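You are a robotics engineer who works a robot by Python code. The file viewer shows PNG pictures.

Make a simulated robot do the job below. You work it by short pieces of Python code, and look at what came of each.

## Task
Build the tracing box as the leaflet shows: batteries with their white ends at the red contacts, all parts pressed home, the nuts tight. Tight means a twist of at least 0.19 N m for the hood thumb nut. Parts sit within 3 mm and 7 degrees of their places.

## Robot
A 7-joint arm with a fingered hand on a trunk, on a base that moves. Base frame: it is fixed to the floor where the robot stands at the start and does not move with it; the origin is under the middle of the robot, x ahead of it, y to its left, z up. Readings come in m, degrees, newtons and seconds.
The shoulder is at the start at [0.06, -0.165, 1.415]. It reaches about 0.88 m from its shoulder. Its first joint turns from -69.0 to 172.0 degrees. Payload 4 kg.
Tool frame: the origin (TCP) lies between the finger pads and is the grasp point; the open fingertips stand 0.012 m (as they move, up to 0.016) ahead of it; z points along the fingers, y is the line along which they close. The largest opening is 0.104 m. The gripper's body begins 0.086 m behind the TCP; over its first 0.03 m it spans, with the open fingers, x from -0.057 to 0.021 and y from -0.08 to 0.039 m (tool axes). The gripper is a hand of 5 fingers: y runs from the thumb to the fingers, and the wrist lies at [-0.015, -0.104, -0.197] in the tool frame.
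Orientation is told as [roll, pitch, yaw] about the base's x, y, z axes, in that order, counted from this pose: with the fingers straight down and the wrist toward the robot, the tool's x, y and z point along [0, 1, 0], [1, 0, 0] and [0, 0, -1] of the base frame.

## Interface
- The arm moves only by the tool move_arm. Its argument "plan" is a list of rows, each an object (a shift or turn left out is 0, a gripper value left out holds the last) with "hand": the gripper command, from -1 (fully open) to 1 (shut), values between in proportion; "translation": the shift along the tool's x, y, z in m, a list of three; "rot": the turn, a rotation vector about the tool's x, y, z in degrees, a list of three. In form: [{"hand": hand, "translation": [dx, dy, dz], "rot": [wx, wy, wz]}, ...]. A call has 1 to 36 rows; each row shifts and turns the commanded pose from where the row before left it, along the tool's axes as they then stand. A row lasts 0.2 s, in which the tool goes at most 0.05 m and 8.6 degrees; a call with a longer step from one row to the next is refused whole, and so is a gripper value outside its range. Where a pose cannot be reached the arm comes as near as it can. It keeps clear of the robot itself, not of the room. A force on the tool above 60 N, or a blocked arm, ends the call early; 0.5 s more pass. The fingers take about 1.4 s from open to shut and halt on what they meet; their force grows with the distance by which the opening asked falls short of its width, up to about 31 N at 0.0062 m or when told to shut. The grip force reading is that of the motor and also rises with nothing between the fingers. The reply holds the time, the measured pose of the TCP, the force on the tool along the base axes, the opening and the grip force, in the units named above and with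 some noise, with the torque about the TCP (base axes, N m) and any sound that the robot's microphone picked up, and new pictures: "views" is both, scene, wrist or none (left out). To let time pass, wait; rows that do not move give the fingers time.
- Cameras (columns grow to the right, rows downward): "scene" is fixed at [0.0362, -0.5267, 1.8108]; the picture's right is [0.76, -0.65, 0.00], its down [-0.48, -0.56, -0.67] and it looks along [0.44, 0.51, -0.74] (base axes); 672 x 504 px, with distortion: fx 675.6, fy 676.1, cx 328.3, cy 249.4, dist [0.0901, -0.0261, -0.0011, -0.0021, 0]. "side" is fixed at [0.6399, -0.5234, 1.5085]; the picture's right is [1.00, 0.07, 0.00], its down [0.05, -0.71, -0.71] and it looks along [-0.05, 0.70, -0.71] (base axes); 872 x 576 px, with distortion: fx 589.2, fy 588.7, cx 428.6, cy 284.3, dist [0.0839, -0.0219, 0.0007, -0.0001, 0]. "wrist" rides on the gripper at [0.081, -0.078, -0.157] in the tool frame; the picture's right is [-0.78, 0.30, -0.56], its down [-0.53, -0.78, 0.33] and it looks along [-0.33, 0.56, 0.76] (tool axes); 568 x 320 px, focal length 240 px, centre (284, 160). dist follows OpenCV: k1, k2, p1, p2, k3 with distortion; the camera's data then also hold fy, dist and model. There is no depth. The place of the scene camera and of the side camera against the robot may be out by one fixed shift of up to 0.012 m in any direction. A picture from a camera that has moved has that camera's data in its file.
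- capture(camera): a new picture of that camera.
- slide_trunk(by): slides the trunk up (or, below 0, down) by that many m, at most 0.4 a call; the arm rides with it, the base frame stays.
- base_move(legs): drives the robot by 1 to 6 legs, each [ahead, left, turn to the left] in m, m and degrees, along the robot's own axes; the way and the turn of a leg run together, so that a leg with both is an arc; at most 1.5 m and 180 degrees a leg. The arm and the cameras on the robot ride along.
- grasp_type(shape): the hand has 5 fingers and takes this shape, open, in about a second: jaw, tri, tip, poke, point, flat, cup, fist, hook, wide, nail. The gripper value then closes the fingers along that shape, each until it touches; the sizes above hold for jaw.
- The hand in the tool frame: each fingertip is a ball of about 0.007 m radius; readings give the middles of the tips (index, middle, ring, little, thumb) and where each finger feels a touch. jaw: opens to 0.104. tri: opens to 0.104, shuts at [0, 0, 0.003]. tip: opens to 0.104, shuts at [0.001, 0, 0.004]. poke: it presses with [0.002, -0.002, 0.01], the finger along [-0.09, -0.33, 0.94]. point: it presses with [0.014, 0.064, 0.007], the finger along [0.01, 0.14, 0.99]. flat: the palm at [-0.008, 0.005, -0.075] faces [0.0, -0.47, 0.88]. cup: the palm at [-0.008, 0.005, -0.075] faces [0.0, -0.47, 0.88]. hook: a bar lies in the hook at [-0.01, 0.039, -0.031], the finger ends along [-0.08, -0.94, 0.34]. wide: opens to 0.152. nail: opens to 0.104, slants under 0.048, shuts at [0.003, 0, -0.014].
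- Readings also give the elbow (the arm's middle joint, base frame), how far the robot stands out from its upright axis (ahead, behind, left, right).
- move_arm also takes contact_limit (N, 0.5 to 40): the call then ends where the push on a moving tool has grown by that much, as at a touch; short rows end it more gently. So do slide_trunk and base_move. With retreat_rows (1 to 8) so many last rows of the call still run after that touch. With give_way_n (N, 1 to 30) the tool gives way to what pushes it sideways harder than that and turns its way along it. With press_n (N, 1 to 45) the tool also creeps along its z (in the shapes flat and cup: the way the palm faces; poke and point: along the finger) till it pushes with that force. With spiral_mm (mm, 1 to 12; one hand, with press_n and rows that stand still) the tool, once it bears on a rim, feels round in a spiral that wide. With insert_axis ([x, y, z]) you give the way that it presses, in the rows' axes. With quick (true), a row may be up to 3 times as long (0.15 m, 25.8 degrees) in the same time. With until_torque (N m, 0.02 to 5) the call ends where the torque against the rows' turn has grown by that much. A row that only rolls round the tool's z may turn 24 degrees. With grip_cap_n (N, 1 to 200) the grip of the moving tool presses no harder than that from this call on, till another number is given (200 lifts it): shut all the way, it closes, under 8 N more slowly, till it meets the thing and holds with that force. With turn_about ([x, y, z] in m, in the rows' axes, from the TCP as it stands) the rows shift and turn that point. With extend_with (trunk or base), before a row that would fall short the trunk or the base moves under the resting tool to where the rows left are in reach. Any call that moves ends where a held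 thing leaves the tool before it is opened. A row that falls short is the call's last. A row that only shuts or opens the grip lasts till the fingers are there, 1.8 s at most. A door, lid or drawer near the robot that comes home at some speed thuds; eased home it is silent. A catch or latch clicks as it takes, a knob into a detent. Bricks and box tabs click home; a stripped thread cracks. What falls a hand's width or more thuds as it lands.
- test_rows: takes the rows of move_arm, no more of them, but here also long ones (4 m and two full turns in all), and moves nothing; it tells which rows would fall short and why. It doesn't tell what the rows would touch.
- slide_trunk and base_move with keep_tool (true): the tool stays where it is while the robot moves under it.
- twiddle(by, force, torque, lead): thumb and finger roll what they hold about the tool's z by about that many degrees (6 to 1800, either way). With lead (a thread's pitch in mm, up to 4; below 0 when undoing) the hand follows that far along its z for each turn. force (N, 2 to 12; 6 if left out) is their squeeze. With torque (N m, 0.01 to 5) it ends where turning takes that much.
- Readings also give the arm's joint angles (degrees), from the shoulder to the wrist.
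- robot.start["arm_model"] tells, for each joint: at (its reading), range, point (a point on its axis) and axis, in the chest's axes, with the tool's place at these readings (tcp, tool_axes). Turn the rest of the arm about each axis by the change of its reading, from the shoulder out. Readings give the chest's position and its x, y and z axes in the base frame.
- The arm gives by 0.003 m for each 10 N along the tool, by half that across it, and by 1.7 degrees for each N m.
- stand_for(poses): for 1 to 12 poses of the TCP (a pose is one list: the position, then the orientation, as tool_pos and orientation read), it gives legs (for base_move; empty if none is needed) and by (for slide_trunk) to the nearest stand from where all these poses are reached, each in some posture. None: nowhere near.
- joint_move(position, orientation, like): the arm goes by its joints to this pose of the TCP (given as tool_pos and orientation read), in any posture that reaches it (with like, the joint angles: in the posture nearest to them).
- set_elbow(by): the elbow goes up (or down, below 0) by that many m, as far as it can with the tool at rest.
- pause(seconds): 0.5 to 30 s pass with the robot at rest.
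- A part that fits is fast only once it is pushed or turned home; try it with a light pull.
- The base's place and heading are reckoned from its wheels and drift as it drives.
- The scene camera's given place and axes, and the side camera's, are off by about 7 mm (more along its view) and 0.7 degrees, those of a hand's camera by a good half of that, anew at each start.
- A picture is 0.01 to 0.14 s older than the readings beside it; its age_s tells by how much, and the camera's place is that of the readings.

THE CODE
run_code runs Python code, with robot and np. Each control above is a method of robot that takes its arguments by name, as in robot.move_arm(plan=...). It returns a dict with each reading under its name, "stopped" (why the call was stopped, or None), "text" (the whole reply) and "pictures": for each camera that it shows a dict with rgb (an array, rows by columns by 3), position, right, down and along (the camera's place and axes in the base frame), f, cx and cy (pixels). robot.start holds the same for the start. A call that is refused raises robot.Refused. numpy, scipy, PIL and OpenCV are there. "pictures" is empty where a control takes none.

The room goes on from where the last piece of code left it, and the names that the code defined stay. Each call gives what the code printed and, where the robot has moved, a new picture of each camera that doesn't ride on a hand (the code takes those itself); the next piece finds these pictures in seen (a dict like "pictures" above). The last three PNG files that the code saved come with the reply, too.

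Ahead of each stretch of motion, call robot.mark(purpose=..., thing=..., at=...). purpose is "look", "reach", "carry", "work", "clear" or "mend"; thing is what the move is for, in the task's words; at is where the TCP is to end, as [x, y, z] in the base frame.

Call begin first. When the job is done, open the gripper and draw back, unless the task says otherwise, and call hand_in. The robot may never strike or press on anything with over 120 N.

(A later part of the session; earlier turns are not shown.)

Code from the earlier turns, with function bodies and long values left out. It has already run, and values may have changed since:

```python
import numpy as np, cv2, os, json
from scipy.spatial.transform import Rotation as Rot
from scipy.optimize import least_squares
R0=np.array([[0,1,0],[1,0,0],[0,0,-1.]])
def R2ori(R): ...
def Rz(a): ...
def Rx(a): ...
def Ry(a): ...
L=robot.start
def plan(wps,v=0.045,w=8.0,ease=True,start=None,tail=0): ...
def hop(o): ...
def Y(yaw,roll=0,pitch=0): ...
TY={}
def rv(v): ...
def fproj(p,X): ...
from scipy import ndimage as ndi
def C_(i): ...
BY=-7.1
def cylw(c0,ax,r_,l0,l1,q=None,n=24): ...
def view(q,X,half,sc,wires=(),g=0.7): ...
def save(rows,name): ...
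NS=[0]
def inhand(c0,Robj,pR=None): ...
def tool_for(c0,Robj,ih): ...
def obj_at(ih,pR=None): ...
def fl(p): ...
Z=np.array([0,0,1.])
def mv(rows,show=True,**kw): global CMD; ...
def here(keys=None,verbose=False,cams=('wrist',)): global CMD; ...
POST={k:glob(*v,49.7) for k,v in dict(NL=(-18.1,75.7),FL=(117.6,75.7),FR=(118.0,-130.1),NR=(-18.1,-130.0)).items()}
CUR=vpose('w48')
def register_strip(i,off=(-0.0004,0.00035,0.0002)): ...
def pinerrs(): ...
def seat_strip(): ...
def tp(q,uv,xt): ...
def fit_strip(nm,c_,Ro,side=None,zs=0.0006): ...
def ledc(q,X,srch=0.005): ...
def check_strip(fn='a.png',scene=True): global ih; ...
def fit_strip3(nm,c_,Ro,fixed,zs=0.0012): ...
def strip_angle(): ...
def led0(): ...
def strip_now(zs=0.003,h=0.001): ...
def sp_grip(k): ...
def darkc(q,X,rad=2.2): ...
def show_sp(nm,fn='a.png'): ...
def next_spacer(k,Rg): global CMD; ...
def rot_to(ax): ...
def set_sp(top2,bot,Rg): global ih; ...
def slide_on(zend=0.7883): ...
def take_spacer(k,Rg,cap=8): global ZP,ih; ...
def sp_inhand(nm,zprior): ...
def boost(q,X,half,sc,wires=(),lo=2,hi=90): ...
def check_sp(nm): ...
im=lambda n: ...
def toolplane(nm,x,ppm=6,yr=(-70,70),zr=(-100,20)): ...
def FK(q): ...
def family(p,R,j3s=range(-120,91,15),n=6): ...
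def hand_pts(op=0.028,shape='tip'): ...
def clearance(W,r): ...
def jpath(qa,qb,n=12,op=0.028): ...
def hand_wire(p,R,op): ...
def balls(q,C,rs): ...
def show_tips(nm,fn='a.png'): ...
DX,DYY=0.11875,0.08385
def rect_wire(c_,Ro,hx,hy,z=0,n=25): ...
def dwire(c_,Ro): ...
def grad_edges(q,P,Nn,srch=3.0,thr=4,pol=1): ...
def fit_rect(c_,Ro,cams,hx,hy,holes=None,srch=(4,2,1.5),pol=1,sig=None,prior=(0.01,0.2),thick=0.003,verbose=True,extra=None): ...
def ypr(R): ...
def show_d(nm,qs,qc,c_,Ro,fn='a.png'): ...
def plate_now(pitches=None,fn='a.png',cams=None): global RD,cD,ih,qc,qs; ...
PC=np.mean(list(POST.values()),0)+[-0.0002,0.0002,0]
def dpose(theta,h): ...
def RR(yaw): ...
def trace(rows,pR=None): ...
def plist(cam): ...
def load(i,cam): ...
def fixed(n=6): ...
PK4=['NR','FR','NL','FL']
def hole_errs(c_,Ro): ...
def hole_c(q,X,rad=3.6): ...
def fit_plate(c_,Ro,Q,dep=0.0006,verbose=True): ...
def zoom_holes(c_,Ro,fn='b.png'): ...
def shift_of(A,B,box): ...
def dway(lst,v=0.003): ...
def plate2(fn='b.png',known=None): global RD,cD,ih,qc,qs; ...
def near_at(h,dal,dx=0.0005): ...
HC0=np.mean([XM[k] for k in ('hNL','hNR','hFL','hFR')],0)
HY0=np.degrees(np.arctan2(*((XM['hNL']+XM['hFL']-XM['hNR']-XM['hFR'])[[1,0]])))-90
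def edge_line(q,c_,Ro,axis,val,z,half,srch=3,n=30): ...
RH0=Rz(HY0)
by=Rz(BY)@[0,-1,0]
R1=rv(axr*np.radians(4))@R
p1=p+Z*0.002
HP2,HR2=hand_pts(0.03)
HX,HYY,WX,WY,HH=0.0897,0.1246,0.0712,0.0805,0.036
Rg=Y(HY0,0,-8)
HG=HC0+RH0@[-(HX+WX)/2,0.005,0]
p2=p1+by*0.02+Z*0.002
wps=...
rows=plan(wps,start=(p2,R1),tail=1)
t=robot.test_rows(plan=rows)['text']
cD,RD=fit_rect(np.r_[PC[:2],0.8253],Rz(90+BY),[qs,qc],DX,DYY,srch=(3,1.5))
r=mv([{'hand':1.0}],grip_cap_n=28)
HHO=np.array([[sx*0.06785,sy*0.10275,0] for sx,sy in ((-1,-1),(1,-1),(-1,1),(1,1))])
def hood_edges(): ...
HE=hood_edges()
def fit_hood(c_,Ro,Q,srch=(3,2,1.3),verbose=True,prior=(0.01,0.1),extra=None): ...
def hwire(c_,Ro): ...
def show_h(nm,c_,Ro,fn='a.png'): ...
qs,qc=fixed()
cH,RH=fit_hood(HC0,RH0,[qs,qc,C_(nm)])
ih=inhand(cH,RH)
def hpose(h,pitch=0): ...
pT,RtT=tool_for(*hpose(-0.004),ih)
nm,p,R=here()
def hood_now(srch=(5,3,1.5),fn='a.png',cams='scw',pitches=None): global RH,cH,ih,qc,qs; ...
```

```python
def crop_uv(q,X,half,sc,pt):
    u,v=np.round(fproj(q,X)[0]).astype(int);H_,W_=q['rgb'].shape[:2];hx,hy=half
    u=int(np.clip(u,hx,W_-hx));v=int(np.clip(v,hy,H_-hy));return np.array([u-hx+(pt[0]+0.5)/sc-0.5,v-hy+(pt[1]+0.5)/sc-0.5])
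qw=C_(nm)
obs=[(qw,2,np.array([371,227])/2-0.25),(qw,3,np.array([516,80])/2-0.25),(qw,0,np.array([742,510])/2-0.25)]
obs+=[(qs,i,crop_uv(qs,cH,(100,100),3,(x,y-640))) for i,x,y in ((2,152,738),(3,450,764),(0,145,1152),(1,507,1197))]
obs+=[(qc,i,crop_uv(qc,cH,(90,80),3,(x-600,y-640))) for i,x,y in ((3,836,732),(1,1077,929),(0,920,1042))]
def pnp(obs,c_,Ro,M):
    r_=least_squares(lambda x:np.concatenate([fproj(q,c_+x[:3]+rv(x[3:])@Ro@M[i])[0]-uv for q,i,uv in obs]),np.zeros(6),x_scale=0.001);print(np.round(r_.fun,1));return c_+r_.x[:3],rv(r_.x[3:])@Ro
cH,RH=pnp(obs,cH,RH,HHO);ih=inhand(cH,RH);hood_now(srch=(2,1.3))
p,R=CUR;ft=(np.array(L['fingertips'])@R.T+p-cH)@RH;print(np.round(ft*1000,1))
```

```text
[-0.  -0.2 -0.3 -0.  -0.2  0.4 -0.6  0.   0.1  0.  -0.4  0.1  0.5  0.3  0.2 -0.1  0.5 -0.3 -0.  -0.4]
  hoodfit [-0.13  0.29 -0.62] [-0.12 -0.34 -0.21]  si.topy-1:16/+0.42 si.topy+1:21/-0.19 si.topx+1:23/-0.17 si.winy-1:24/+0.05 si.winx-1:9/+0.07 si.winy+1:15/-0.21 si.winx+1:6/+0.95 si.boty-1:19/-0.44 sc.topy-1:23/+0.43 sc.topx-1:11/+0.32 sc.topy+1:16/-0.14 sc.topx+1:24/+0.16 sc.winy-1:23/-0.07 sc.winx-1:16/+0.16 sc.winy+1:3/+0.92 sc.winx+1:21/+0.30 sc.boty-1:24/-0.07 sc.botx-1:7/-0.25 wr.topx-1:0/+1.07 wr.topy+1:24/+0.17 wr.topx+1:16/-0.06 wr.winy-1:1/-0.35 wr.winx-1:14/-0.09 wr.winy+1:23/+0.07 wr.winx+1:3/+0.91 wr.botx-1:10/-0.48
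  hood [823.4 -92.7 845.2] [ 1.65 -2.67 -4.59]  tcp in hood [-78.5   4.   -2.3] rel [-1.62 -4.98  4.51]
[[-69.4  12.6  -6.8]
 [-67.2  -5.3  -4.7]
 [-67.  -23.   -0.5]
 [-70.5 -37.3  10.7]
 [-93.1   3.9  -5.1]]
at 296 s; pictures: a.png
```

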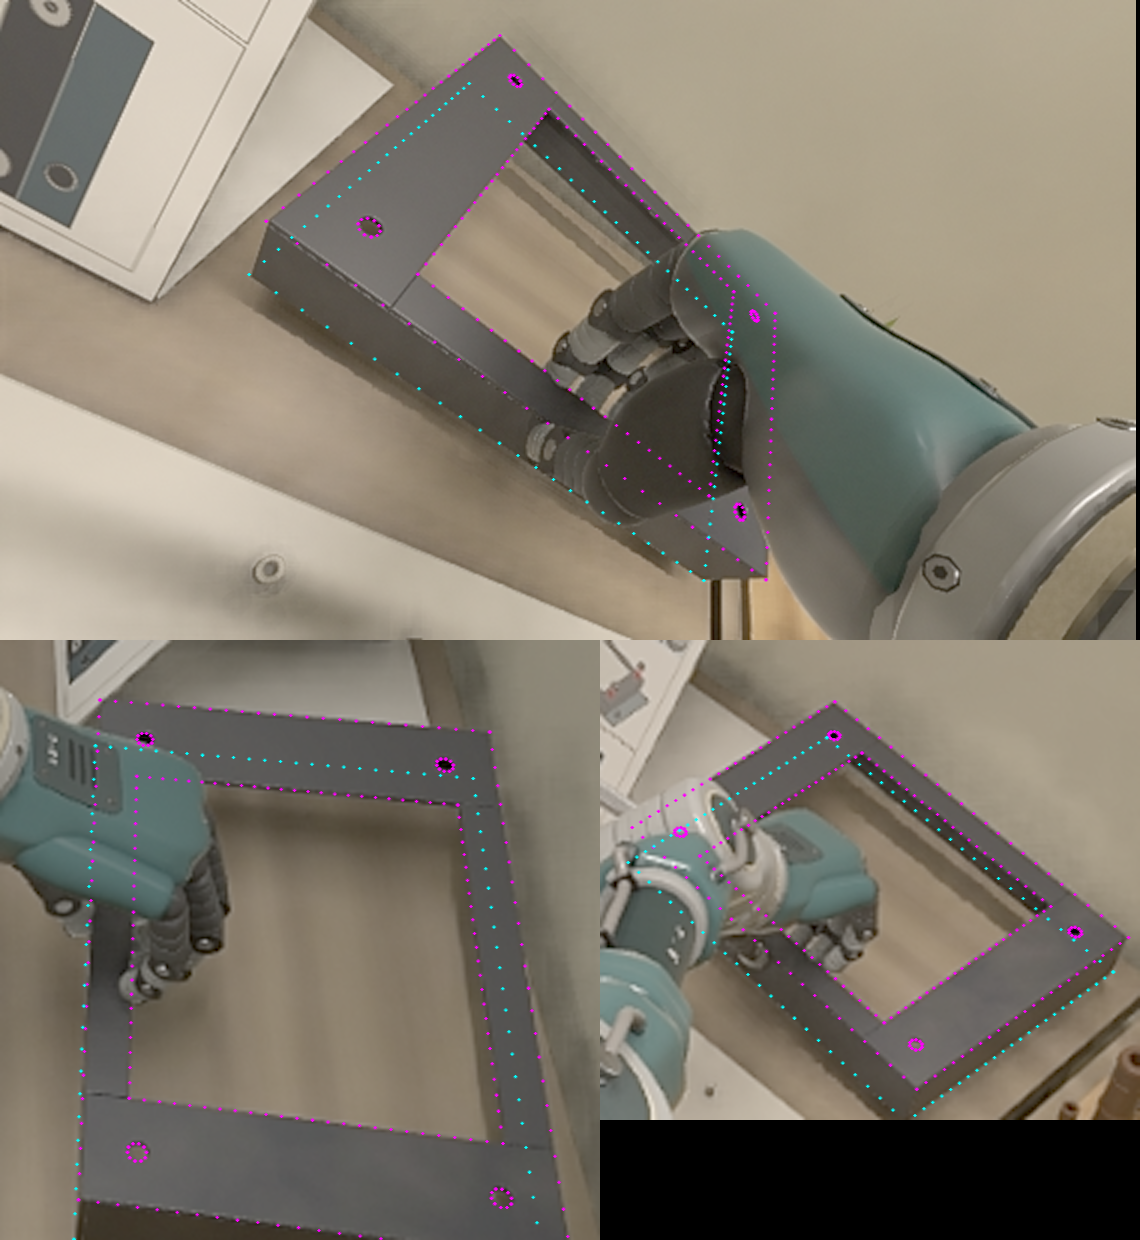

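```python
p,R=CUR
mv(plan([(p+[-0.012,-0.001,0.018],R,None,0.005)],start=CUR,ease=False,tail=2),grip_cap_n=15);print(L['fingertips']);nm,p,R=here()
def hood_track(cams='scw',fn='a.png'):
    """coarse search on yaw/pitch/roll about the pinch, then edge fit"""
    global ih,cH,RH,qs,qc
    nm=f'w{NS[0]}';qs,qc=fixed();p,R=CUR;c0,R0_=obj_at(ih);qw=C_(nm);Q=[{'s':qs,'c':qc,'w':qw}[k] for k in cams]
    G=[]
    for q in Q:
        Lg=np.log(np.asarray(q['rgb'],np.float32).mean(2)+20);G.append([np.minimum(ndi.gaussian_gradient_magnitude(Lg,s)*s,0.12) for s in (2.5,1.2)])
    Pm=np.vstack([e[0] for e in HE if e[3]!='bot']);piv=p+R@[0,0,0.003]
    po=lambda x:(piv+x[3:]+rv(x[:3])@(c0-piv),rv(x[:3])@R0_)
    def sc(x,l):
        c_,Ro=po(x);return sum(ndi.map_coordinates(g[l],fproj(q,Pm@Ro.T+c_)[:,::-1].T,order=1,mode='constant').sum() for q,g in zip(Q,G))
    best=max(((sc(np.r_[np.radians([a,b,c]),0,0,0],0),a,b,c) for a in np.arange(-4,4.1,1.3) for b in np.arange(-8,8.1,1.3) for c in np.arange(-6,6.1,1)))
    from scipy.optimize import minimize
    x=np.r_[np.radians(best[1:]),0,0,0];S_=np.r_[[0.01]*3,[0.001]*3]
    for l in (0,1): x=minimize(lambda y:-sc(y*S_,l),x/S_,method='Nelder-Mead',options={'initial_simplex':np.vstack([x/S_,x/S_+np.eye(6)]),'maxfev':500}).x*S_
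    print('  coarse',np.round(np.degrees(x[:3]),2),np.round(x[3:]*1000,1))
    cH,RH=fit_hood(*po(x),Q,(2,1.3),verbose=False);ih=inhand(cH,RH);print('  hood',np.round(cH*1000,1),ypr(RH),' tcp in hood',np.round(RH.T@(p-cH)*1000,1),'rel',ypr(RH.T@R@R0.T))
    print('  tips in hood',np.round((np.array(L['fingertips'])@R.T+p-cH)@RH*1000,1)[[0,1,2,4]].tolist())
    show_h(nm,cH,RH,fn)
    out=np.array([Rz(BY).T@(cH+RH@(h-[0,0,0.0027])-POST[k])*1000 for h,k in zip(HHO,PK4)])
    if np.abs(out[:,:2]).max()<30: print('   ',[(k,np.round(e_,1).tolist()) for k,e_ in zip(PK4,out)])
    return out
hood_track()
```

```text
time_s=297.1 | tool_p=[0.7338, -0.0836, 0.8564] | orient=[-0.2, -7.8, -0.2] | wrist_=[0.2, 0.4, -1.6] | torque=[-0.01, 0.16, -0.01] | openin=0.0078 | grippe=15.4 | stoppe=None
   > mean force: [-0.14, -0.35, -1.56]
   > touch: [[0.0054, 0.0059, 0.0021], [-0.0098, 0.006, 0.0025], [-0.0281, 0.0062, 0.0001], -, [-0.0016, -0.0114, 0.0031]]
   > joints allow a turn about the tool's z of: [170.0, -30.0]
[[0.006, 0.0096, 0.0048], [-0.01, 0.0102, 0.0036], [-0.0279, 0.0111, 0.0003], [-0.0421, 0.0058, -0.0113], [-0.0004, -0.0167, 0.0028]]
no marks
  w121 [0] at [734.5 -83.6 856.8] [-0.21 -7.83 -0.21] corr [0. 0. 0.]
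    act-cmd [ 3.2  0.  -0.7] [-0.2   0.17 -0.04]
  coarse [-1.94  2.73  2.98] [-1.2 -1.4 -0.2]
  hood [811.4 -90.9 859.4] [-0.16 -0.51 -1.41]  tcp in hood [-77.    5.4  -1.9] rel [-0.04 -7.32  1.18]
  tips in hood [[-67.0, 11.6, -5.5], [-66.3, -4.4, -4.2], [-65.4, -22.3, -0.8], [-93.2, 4.7, -6.8]]
at 297 s; pictures: scene, side, a.png
```

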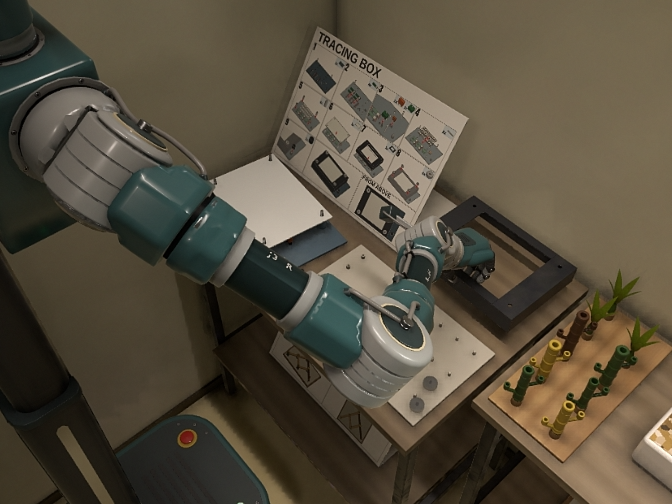

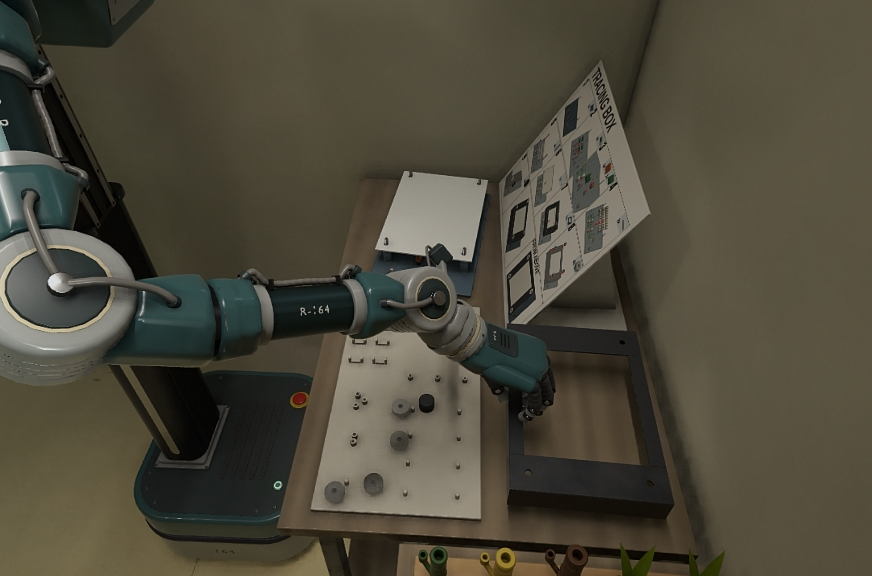

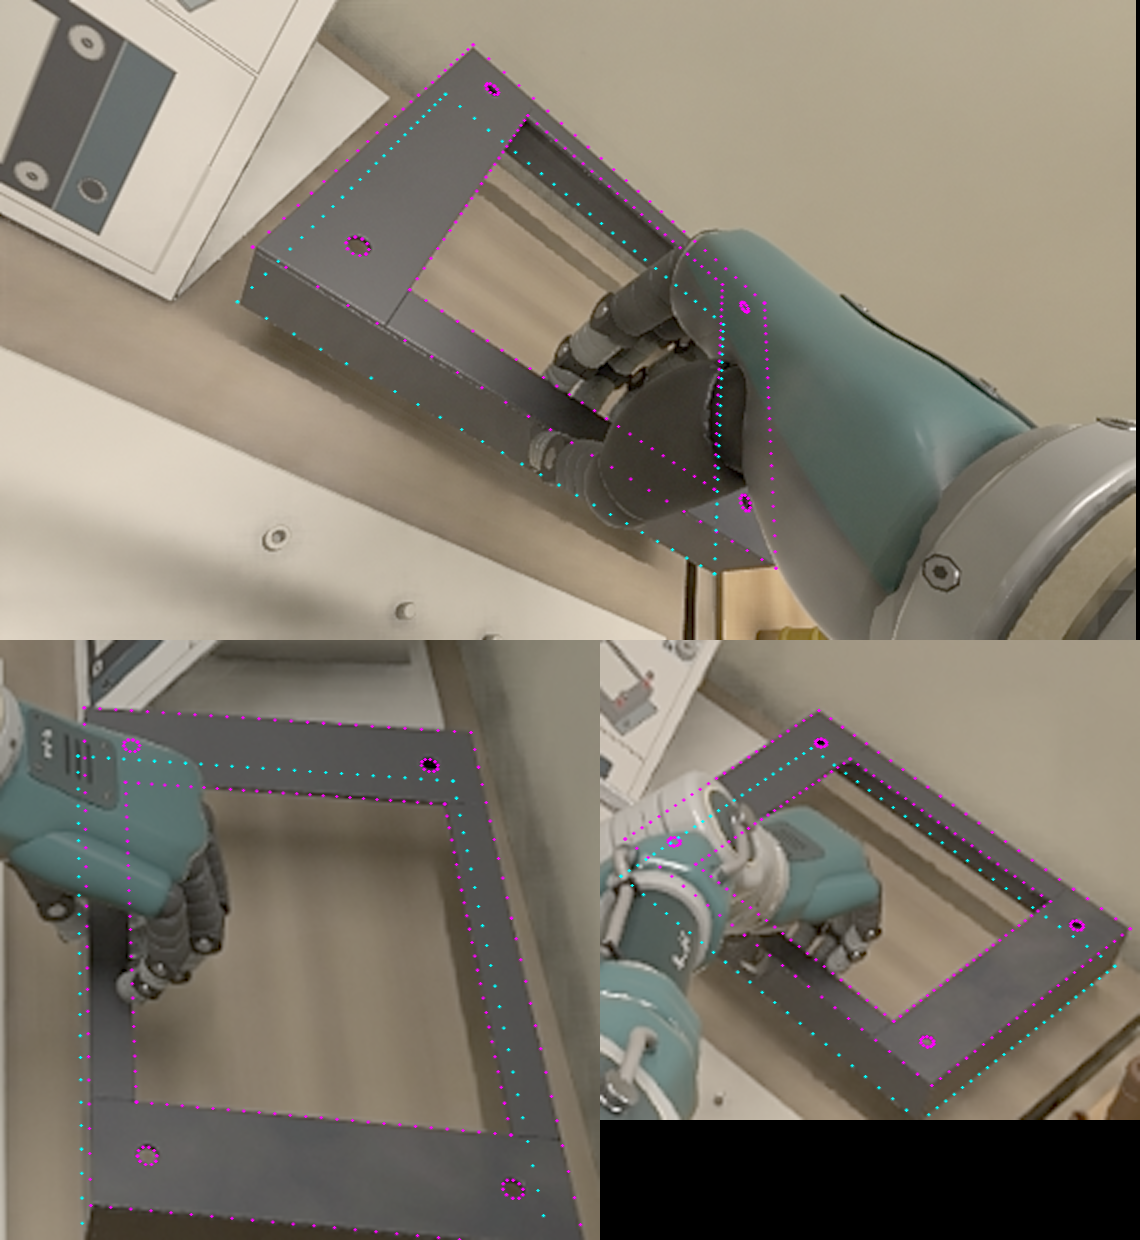

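```python
p,R=CUR;pT,RtT=tool_for(*hpose(0.041),ih);print(pT,R2ori(RtT))
Rm=rv(Rot.from_matrix(RtT@R.T).as_rotvec()*0.5)@R
wps=[(np.array([0.70,-0.085,0.878]),R,None,0.02),(np.array([0.60,-0.07,0.893]),R,None,0.032),(np.array([0.553,0.0,0.895]),Rm,None,0.035),(pT+[-0.002,-0.035,0.014],RtT,None,0.038),(pT,RtT,None,0.016)]
rows=plan(wps,start=CUR,tail=2);print(len(rows))
def hood_cl(rows):
    out=[]
    for x in trace(rows):
        c_,Ro=obj_at(ih,x);W=np.vstack([rect_wire(c_,Ro,HX,HYY,-HH),rect_wire(c_,Ro,HX,HYY,0)]);out.append(np.r_[clearance(W,np.zeros(len(W))),clearance(HP2@x[1].T+x[0],HR2)])
    return np.array(out)
cl=hood_cl(rows);print(cl[:,2],cl[:,3],cl.min(0));t=robot.test_rows(plan=rows)['text'];print(t)
assert 'every row' in t and cl[:,2].min()>=18
mv(rows);print(L['fingertips'],L['joint angles']);nm,p,R=here();he=hood_track()
```

```text
[0.5306 0.3439 0.8797] [-0.0383 -7.3195 -5.9179]
22
[26 27 26 22 19 15 19 33 41 43 45 47 49 51 52 54 56 53 49 47 47 47] [827 837 845 850 854 859 859 860 861 861 860 860 860 860 860 860 860 854 848 846 846 846] [ 39  57  15 827  41 176 132 848]
every row is in reach
fingertips at the last pose, as now bent (base frame): [[0.538, 0.348, 0.875], [0.537, 0.332, 0.877], [0.536, 0.314, 0.881], [0.528, 0.3, 0.892], [0.511, 0.344, 0.874]]
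Traceback (most recent call last):
  File "code155", line 11, in <module>
    assert 'every row' in t and cl[:,2].min()>=18
           ^^^^^^^^^^^^^^^^^^^^^^^^^^^^^^^^^^^^^^
AssertionError
at 297 s; pictures: scene, side
```

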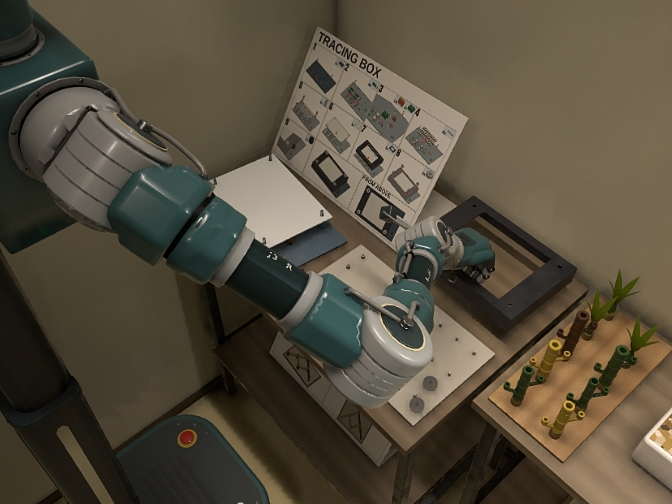

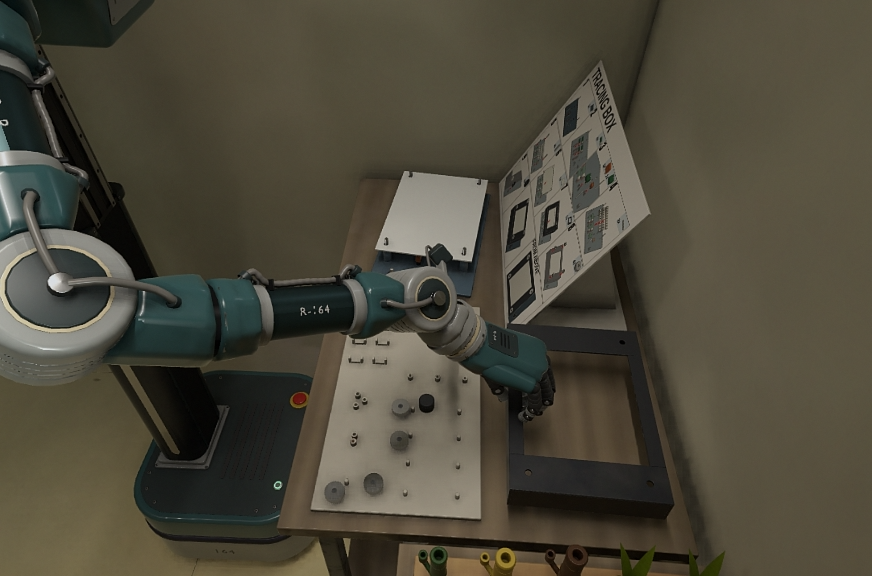

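```python
wps=[(np.array([0.70,-0.087,0.878]),R,None,0.02),(np.array([0.585,-0.085,0.893]),R,None,0.032),(np.array([0.545,-0.02,0.895]),Rm,None,0.035),(pT+[-0.002,-0.035,0.014],RtT,None,0.038),(pT,RtT,None,0.016)]
rows=plan(wps,start=CUR,tail=2);cl=hood_cl(rows);print(cl[:,2],cl.min(0));t=robot.test_rows(plan=rows)['text'];print(t)
assert 'every row' in t and cl[:,2].min()>=22
mv(rows);print(L['fingertips'],L['joint angles']);nm,p,R=here();he=hood_track()
```

```text
[26 28 30 30 30 32 29 42 48 49 50 51 52 53 54 55 56 53 49 47 47 47] [ 39  57  26 827  41 176 132 848]
every row is in reach
fingertips at the last pose, as now bent (base frame): [[0.539, 0.348, 0.876], [0.538, 0.332, 0.877], [0.536, 0.314, 0.881], [0.528, 0.3, 0.892], [0.512, 0.344, 0.874]]
time_s=301.8 | tool_p=[0.5274, 0.3424, 0.8788] | orient=[0.2, -7.6, -5.4] | wrist_=[0.3, 1.0, -2.3] | torque=[-0.01, 0.14, -0.03] | openin=0.0077 | grippe=14.8 | stoppe=None
   > mean force: [-0.27, 0.05, -2.42]
   > touch: [[0.0076, 0.0055, 0.0015], [-0.0098, 0.0055, 0.003], [-0.0273, 0.005, 0.0014], -, [-0.0005, -0.0127, 0.0039]]
   > joints allow a turn about the tool's z of: [30.0, -270.0]
[[0.0066, 0.0085, 0.0041], [-0.01, 0.0102, 0.0036], [-0.028, 0.011, 0.0004], [-0.0421, 0.0058, -0.0113], [-0.0001, -0.0187, 0.0026]] [20.9, 1.1, -77.4, 95.9, -23.8, -93.2, 80.7]
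no marks
  w122 [0] at [527.9 343.  879.5] [ 0.2  -7.67 -5.49] corr [0. 0. 0.]
    act-cmd [ 0.8 -0.6 -1.8] [-0.01 -0.2   0.42]
  coarse [ 4.64 -0.67  0.05] [ 2.9  1.2 -3.6]
  hood [604.9 329.1 878.9] [ 4.54 -0.34 -7.01]  tcp in hood [-78.1   4.5   0.8] rel [-4.37 -7.18  2.1 ]
  tips in hood [[-69.3, 11.1, -2.7], [-67.2, -5.4, -0.8], [-66.4, -23.1, 3.9], [-96.3, 3.5, -4.1]]
    [('NR', [-1.7, 0.6, 29.7]), ('FR', [-2.1, 0.9, 30.5]), ('NL', [-2.1, -0.2, 46.0]), ('FL', [-2.1, -0.0, 46.8])]
at 302 s; pictures: scene, side, a.png
```

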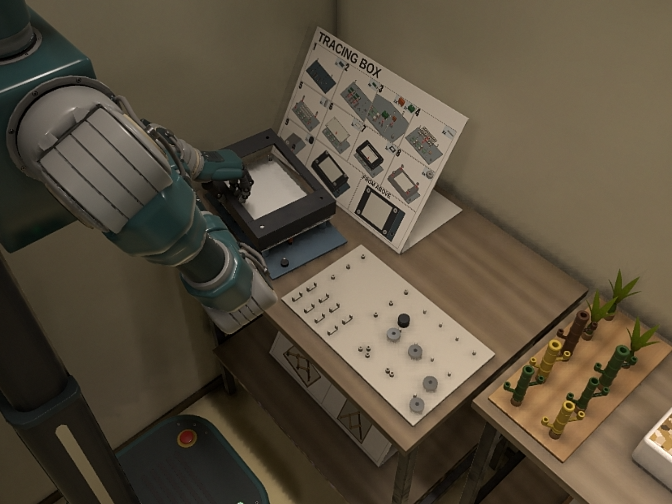

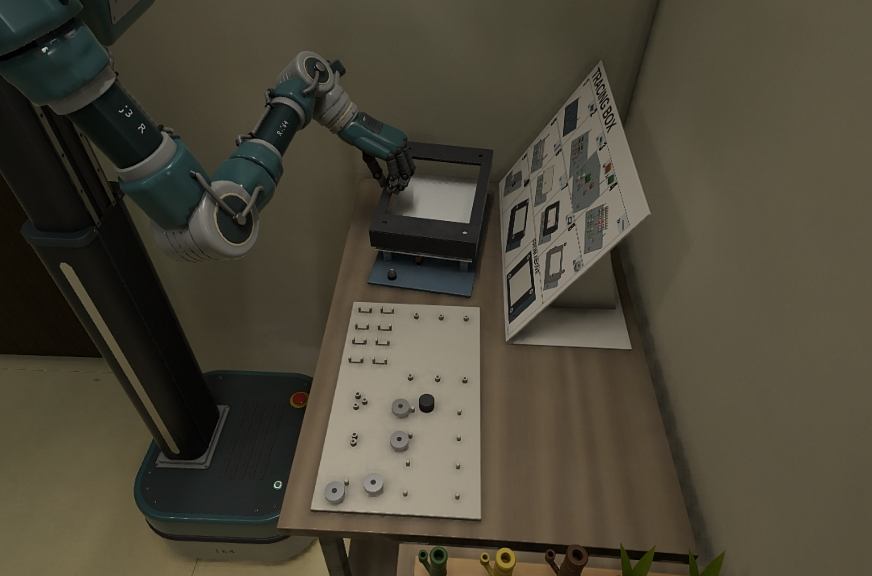

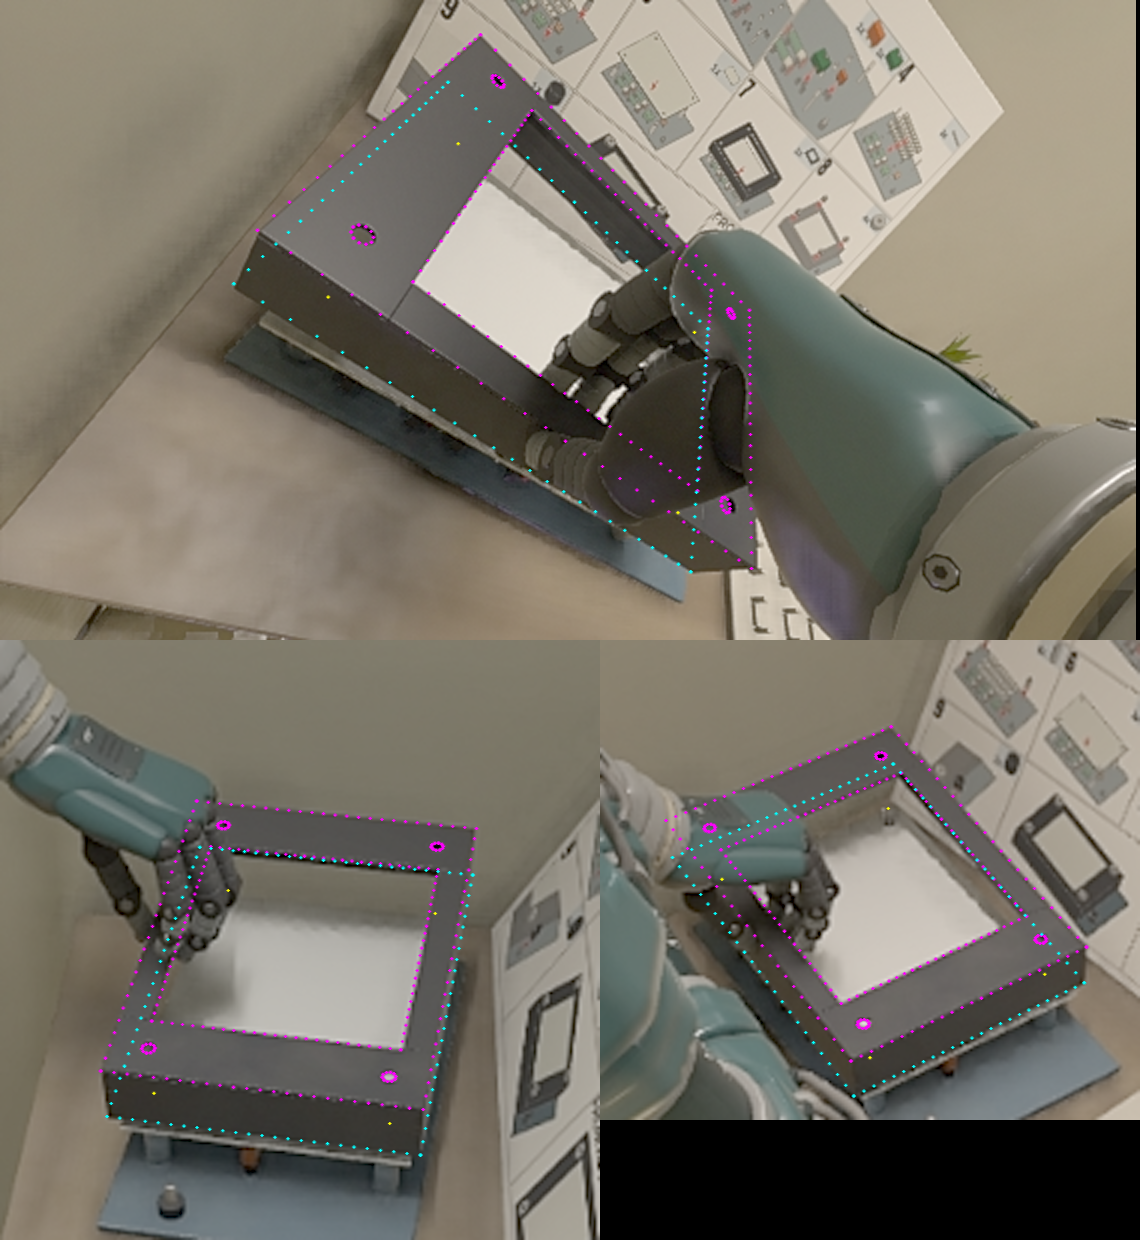

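```python
def hway(lst,roll=0):
    out=[]
    for h,v in lst:
        c_,Ro=hpose(h);out.append(tool_for(c_,Ro@Rx(roll),ih)+(None,v))
    return out
rows=plan(hway([(0.032,0.004),(0.005,0.005)],roll=-0.5),start=CUR,w=2.2,ease=False);print(len(rows))
r=mv(rows,contact_limit=2.5);print(L['fingertips']);nm,p,R=here();he=hood_track(cams='sc')
```

```text
8
time_s=303.8 | tool_p=[0.5296, 0.3458, 0.8467] | orient=[-5.1, -6.8, -5.4] | wrist_=[-0.2, -0.3, -2.1] | torque=[0.0, 0.09, -0.01] | openin=0.0075 | grippe=15.4 | stoppe=None
   > touch: [[0.007, 0.0061, 0.0021], [-0.0104, 0.0048, 0.0034], [-0.027, 0.0049, 0.0022], -, [-0.0006, -0.0131, 0.0044]]
   > joints allow a turn about the tool's z of: [20.0, -210.0]
[[0.0066, 0.0085, 0.0041], [-0.0097, 0.0105, 0.0059], [-0.0275, 0.0095, 0.0002], [-0.0421, 0.0058, -0.0113], [-0.0001, -0.0187, 0.0026]]
no marks
  w123 [0] at [530.2 346.  846.8] [-5.08 -6.82 -5.38] corr [0. 0. 0.]
    act-cmd [ 1.6  2.3 -1.4] [-0.18  0.16 -0.04]
  coarse [2.36 0.94 1.03] [ 0.2 -4.1  3.2]
  hood [607.2 330.3 845.5] [ 1.63  1.36 -6.79]  tcp in hood [-78.3   6.4  -0.7] rel [-6.76 -8.14  1.65]
  tips in hood [[-69.4, 12.7, -4.3], [-66.9, -3.6, -3.9], [-68.5, -20.6, 3.6], [-96.4, 5.5, -5.9]]
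    [('NR', [0.7, 1.4, 3.6]), ('FR', [0.2, 2.2, 0.3]), ('NL', [-0.3, 1.1, 9.4]), ('FL', [-0.3, 1.8, 6.2])]
at 304 s; pictures: scene, side, a.png
```

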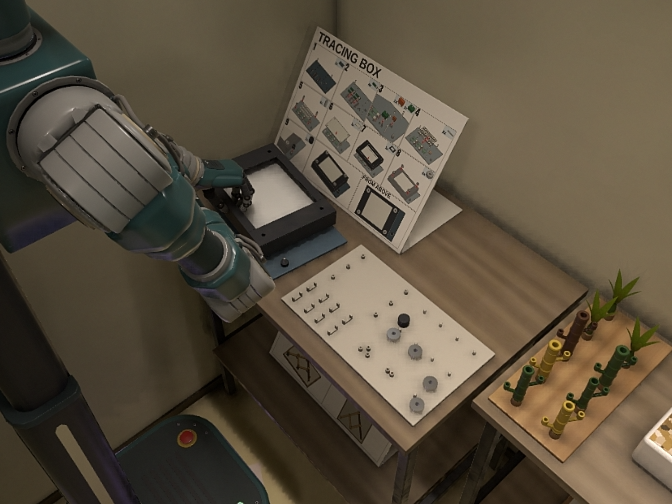

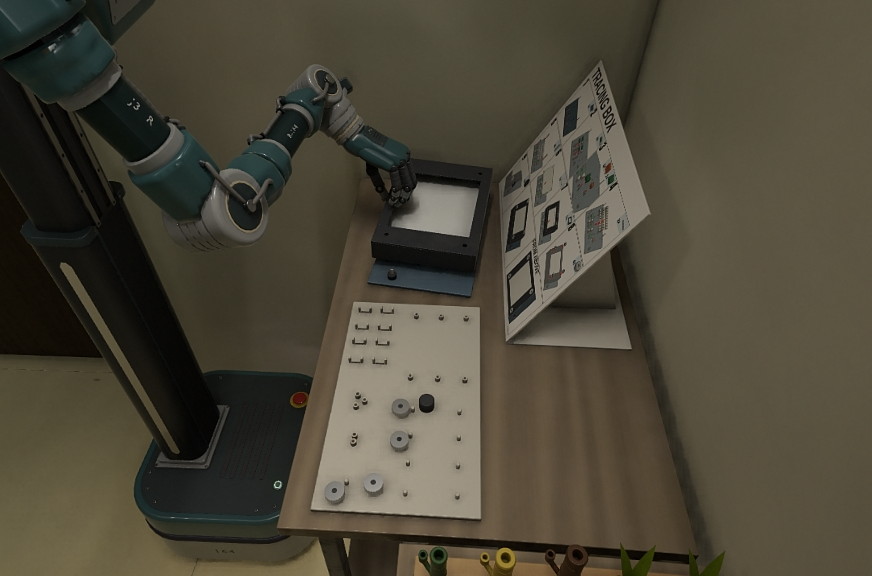

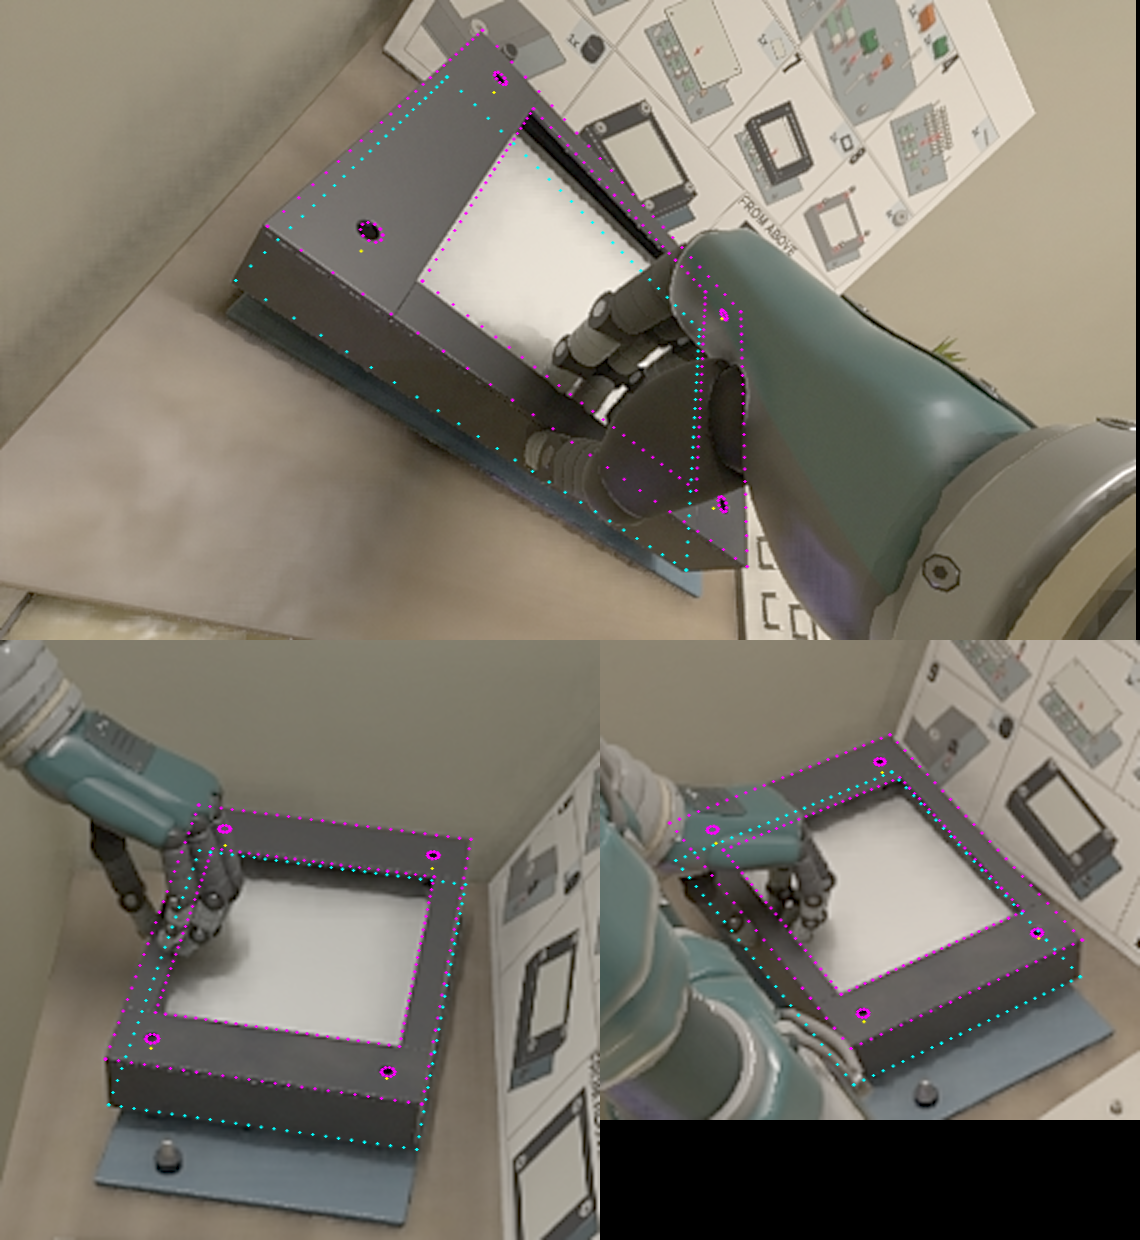

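```python
def zoom_h(c_,Ro,fn='b.png'):
    save([[boost(q,c_+Ro@h,(10,8),16,[cylw(c_+Ro@h,Ro[:,2],0.0037,0,0,None,12),POST[k][None]],hi=75) for h,k in zip(HHO,PK4)] for q in (qs,qc,C_(f'w{NS[0]}'))],fn)
c1,R1_=hpose(0.0035,0.8);c2,R2_=hpose(-0.0035,0.8)
wps=[tool_for(c1,R1_@Rx(0.3),ih)+(None,0.002),tool_for(c2,R2_@Rx(0.3),ih)+(None,0.002)]
rows=plan(wps,start=CUR,w=1,ease=False);print(len(rows))
r=mv(rows,contact_limit=3);print(L['fingertips']);nm,p,R=here();he=hood_track(cams='sc');zoom_h(cH,RH)
```

```text
5
time_s=305.3 | tool_p=[0.5279, 0.3434, 0.8377] | orient=[-6.5, -7.4, -5.2] | wrist_=[-0.2, -0.2, -2.1] | torque=[0.04, 0.14, -0.04] | openin=0.0074 | grippe=15.4 | stoppe=None
   > touch: [[0.007, 0.0062, 0.0026], [-0.0096, 0.0042, 0.004], [-0.0252, 0.0054, 0.0038], -, [-0.0007, -0.013, 0.0037]]
   > joints allow a turn about the tool's z of: [20.0, -200.0]
[[0.0066, 0.0085, 0.0041], [-0.0097, 0.0105, 0.0059], [-0.0275, 0.0095, 0.0002], [-0.0421, 0.0058, -0.0113], [-0.0001, -0.0187, 0.0026]]
no marks
  w124 [0] at [529.1 344.4 838.4] [-6.47 -7.47 -5.22] corr [0. 0. 0.]
    act-cmd [ 1.2  1.6 -0.5] [-0.22  0.04  0.22]
  coarse [2.49 1.42 0.94] [ 0.2 -1.1  2. ]
  hood [606.1 329.1 836.9] [ 2.85  1.27 -6.51]  tcp in hood [-78.3   6.4  -0.5] rel [-9.38 -8.66  1.73]
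  tips in hood [[-69.3, 12.5, -4.3], [-66.9, -3.8, -3.2], [-68.7, -20.5, 5.1], [-96.4, 5.3, -5.9]]
    [('NR', [0.3, -0.1, -7.4]), ('FR', [-0.2, 1.4, -10.4]), ('NL', [-1.6, -0.6, 2.8]), ('FL', [-1.7, 0.8, -0.2])]
at 305 s; pictures: scene, side, a.png, b.png
```

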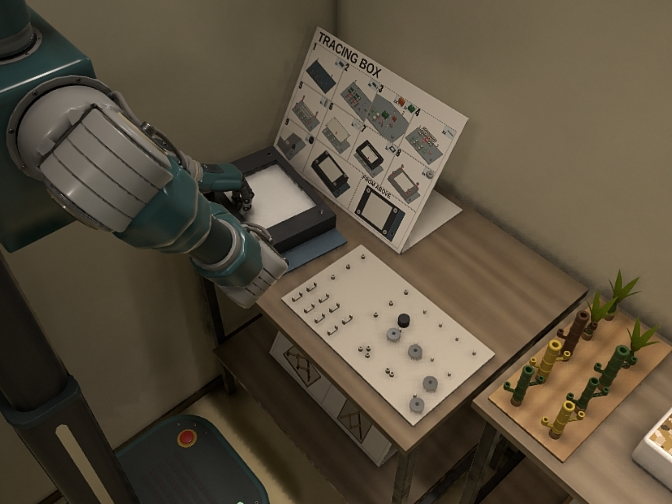

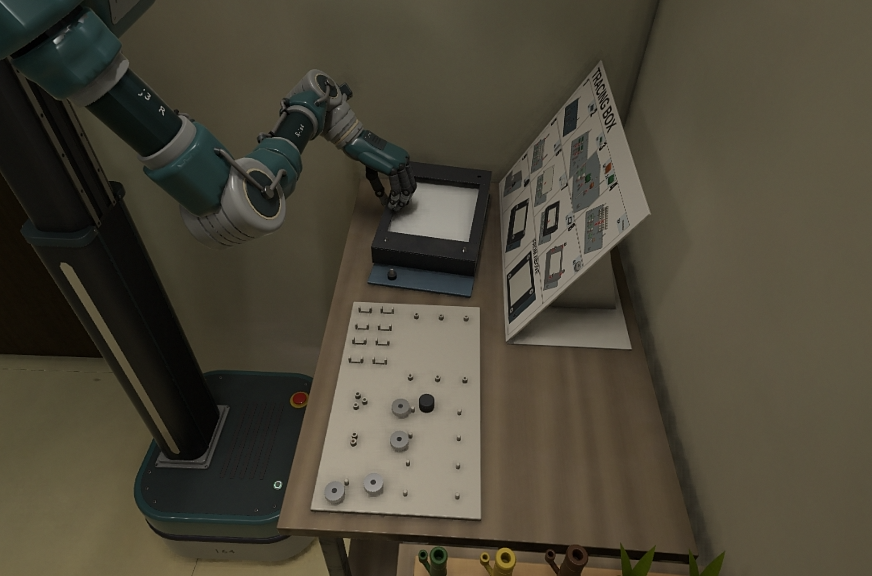

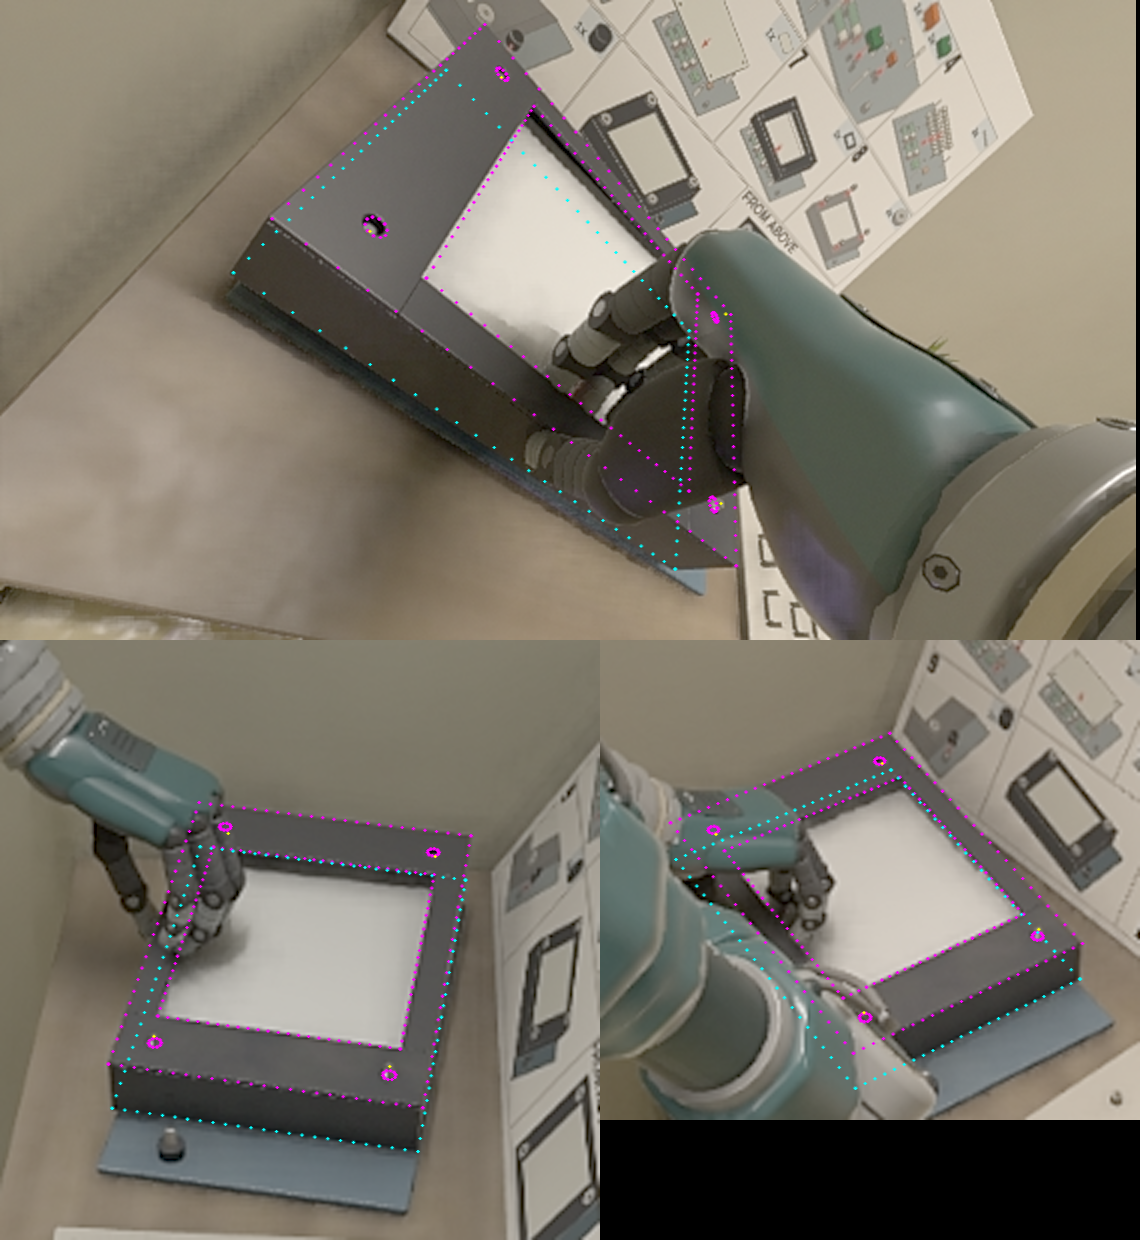

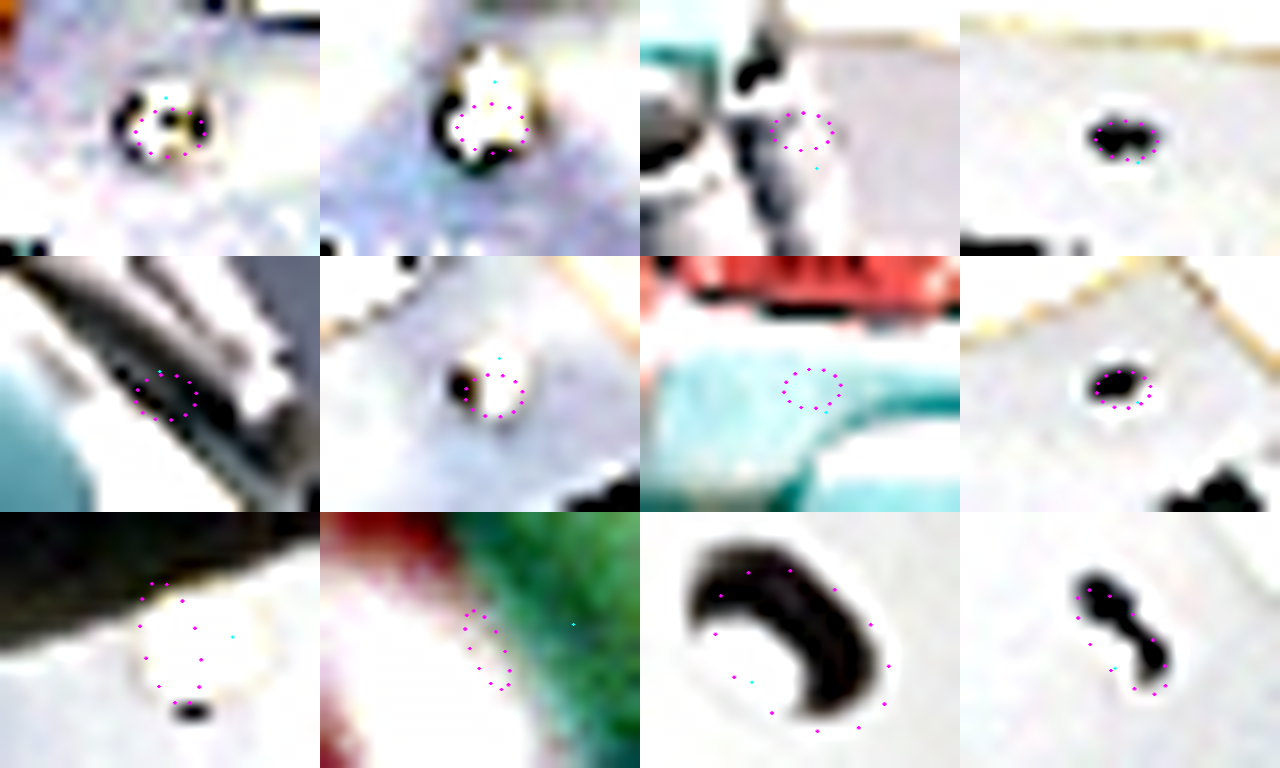

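```python
p,R=CUR
R1_=Rz(-0.5)@Rz(BY)@Rx(-0.8)@Rz(-BY)@R;R2_=Rz(-0.5)@Rz(BY)@Rx(-3)@Rz(-BY)@R
rows=plan([(p+Rz(BY)@[0.0011,0,0],R1_,None,0.002),(p+Rz(BY)@[0.0011,0,-0.0035],R2_,None,0.0015)],start=CUR,w=1,ease=False);print(len(rows))
r=mv(rows,contact_limit=3);nm,p,R=here();he=hood_track(cams='sc');zoom_h(cH,RH)
```

```text
4
time_s=306.7 | tool_p=[0.5315, 0.3428, 0.8376] | orient=[-8.2, -7.5, -5.7] | wrist_=[0.1, -0.1, -1.6] | torque=[0.0, 0.17, -0.03] | openin=0.0072 | grippe=14.7 | stoppe=stopped in row 4: the force on the tool changed by as much as was asked; the commanded pose now lies on the row's line, as far along as the tool got
   > touch: [[0.0069, 0.0055, 0.0017], [-0.0093, 0.0061, 0.0043], [-0.0261, 0.0066, 0.0042], -, [0.0009, -0.0123, 0.0042]]
   > joints allow a turn about the tool's z of: [20.0, -200.0]
   > stopped in row 4: the force on the tool changed by as much as was asked; the commanded pose now lies on the row's line, as far along as the tool got
no marks
  w125 [0] at [531.3 343.  837.8] [-8.19 -7.61 -5.7 ] corr [0. 0. 0.]
    cmd reset
  coarse [0.59 1.6  0.99] [-1.2 -1.9  2.8]
  hood [607.3 328.6 835.4] [ 1.59  2.47 -6.52]  tcp in hood [-77.2   5.6  -1. ] rel [ -9.84 -10.06   1.1 ]
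  tips in hood [[-67.7, 12.2, -4.9], [-65.9, -4.5, -2.7], [-68.1, -21.4, 5.1], [-95.2, 4.7, -6.8]]
    [('NR', [1.5, -0.6, -5.2]), ('FR', [0.9, 0.9, -11.1]), ('NL', [-0.4, -0.9, 0.5]), ('FL', [-0.5, 0.5, -5.4])]
at 307 s; pictures: scene, side, a.png, b.png
```

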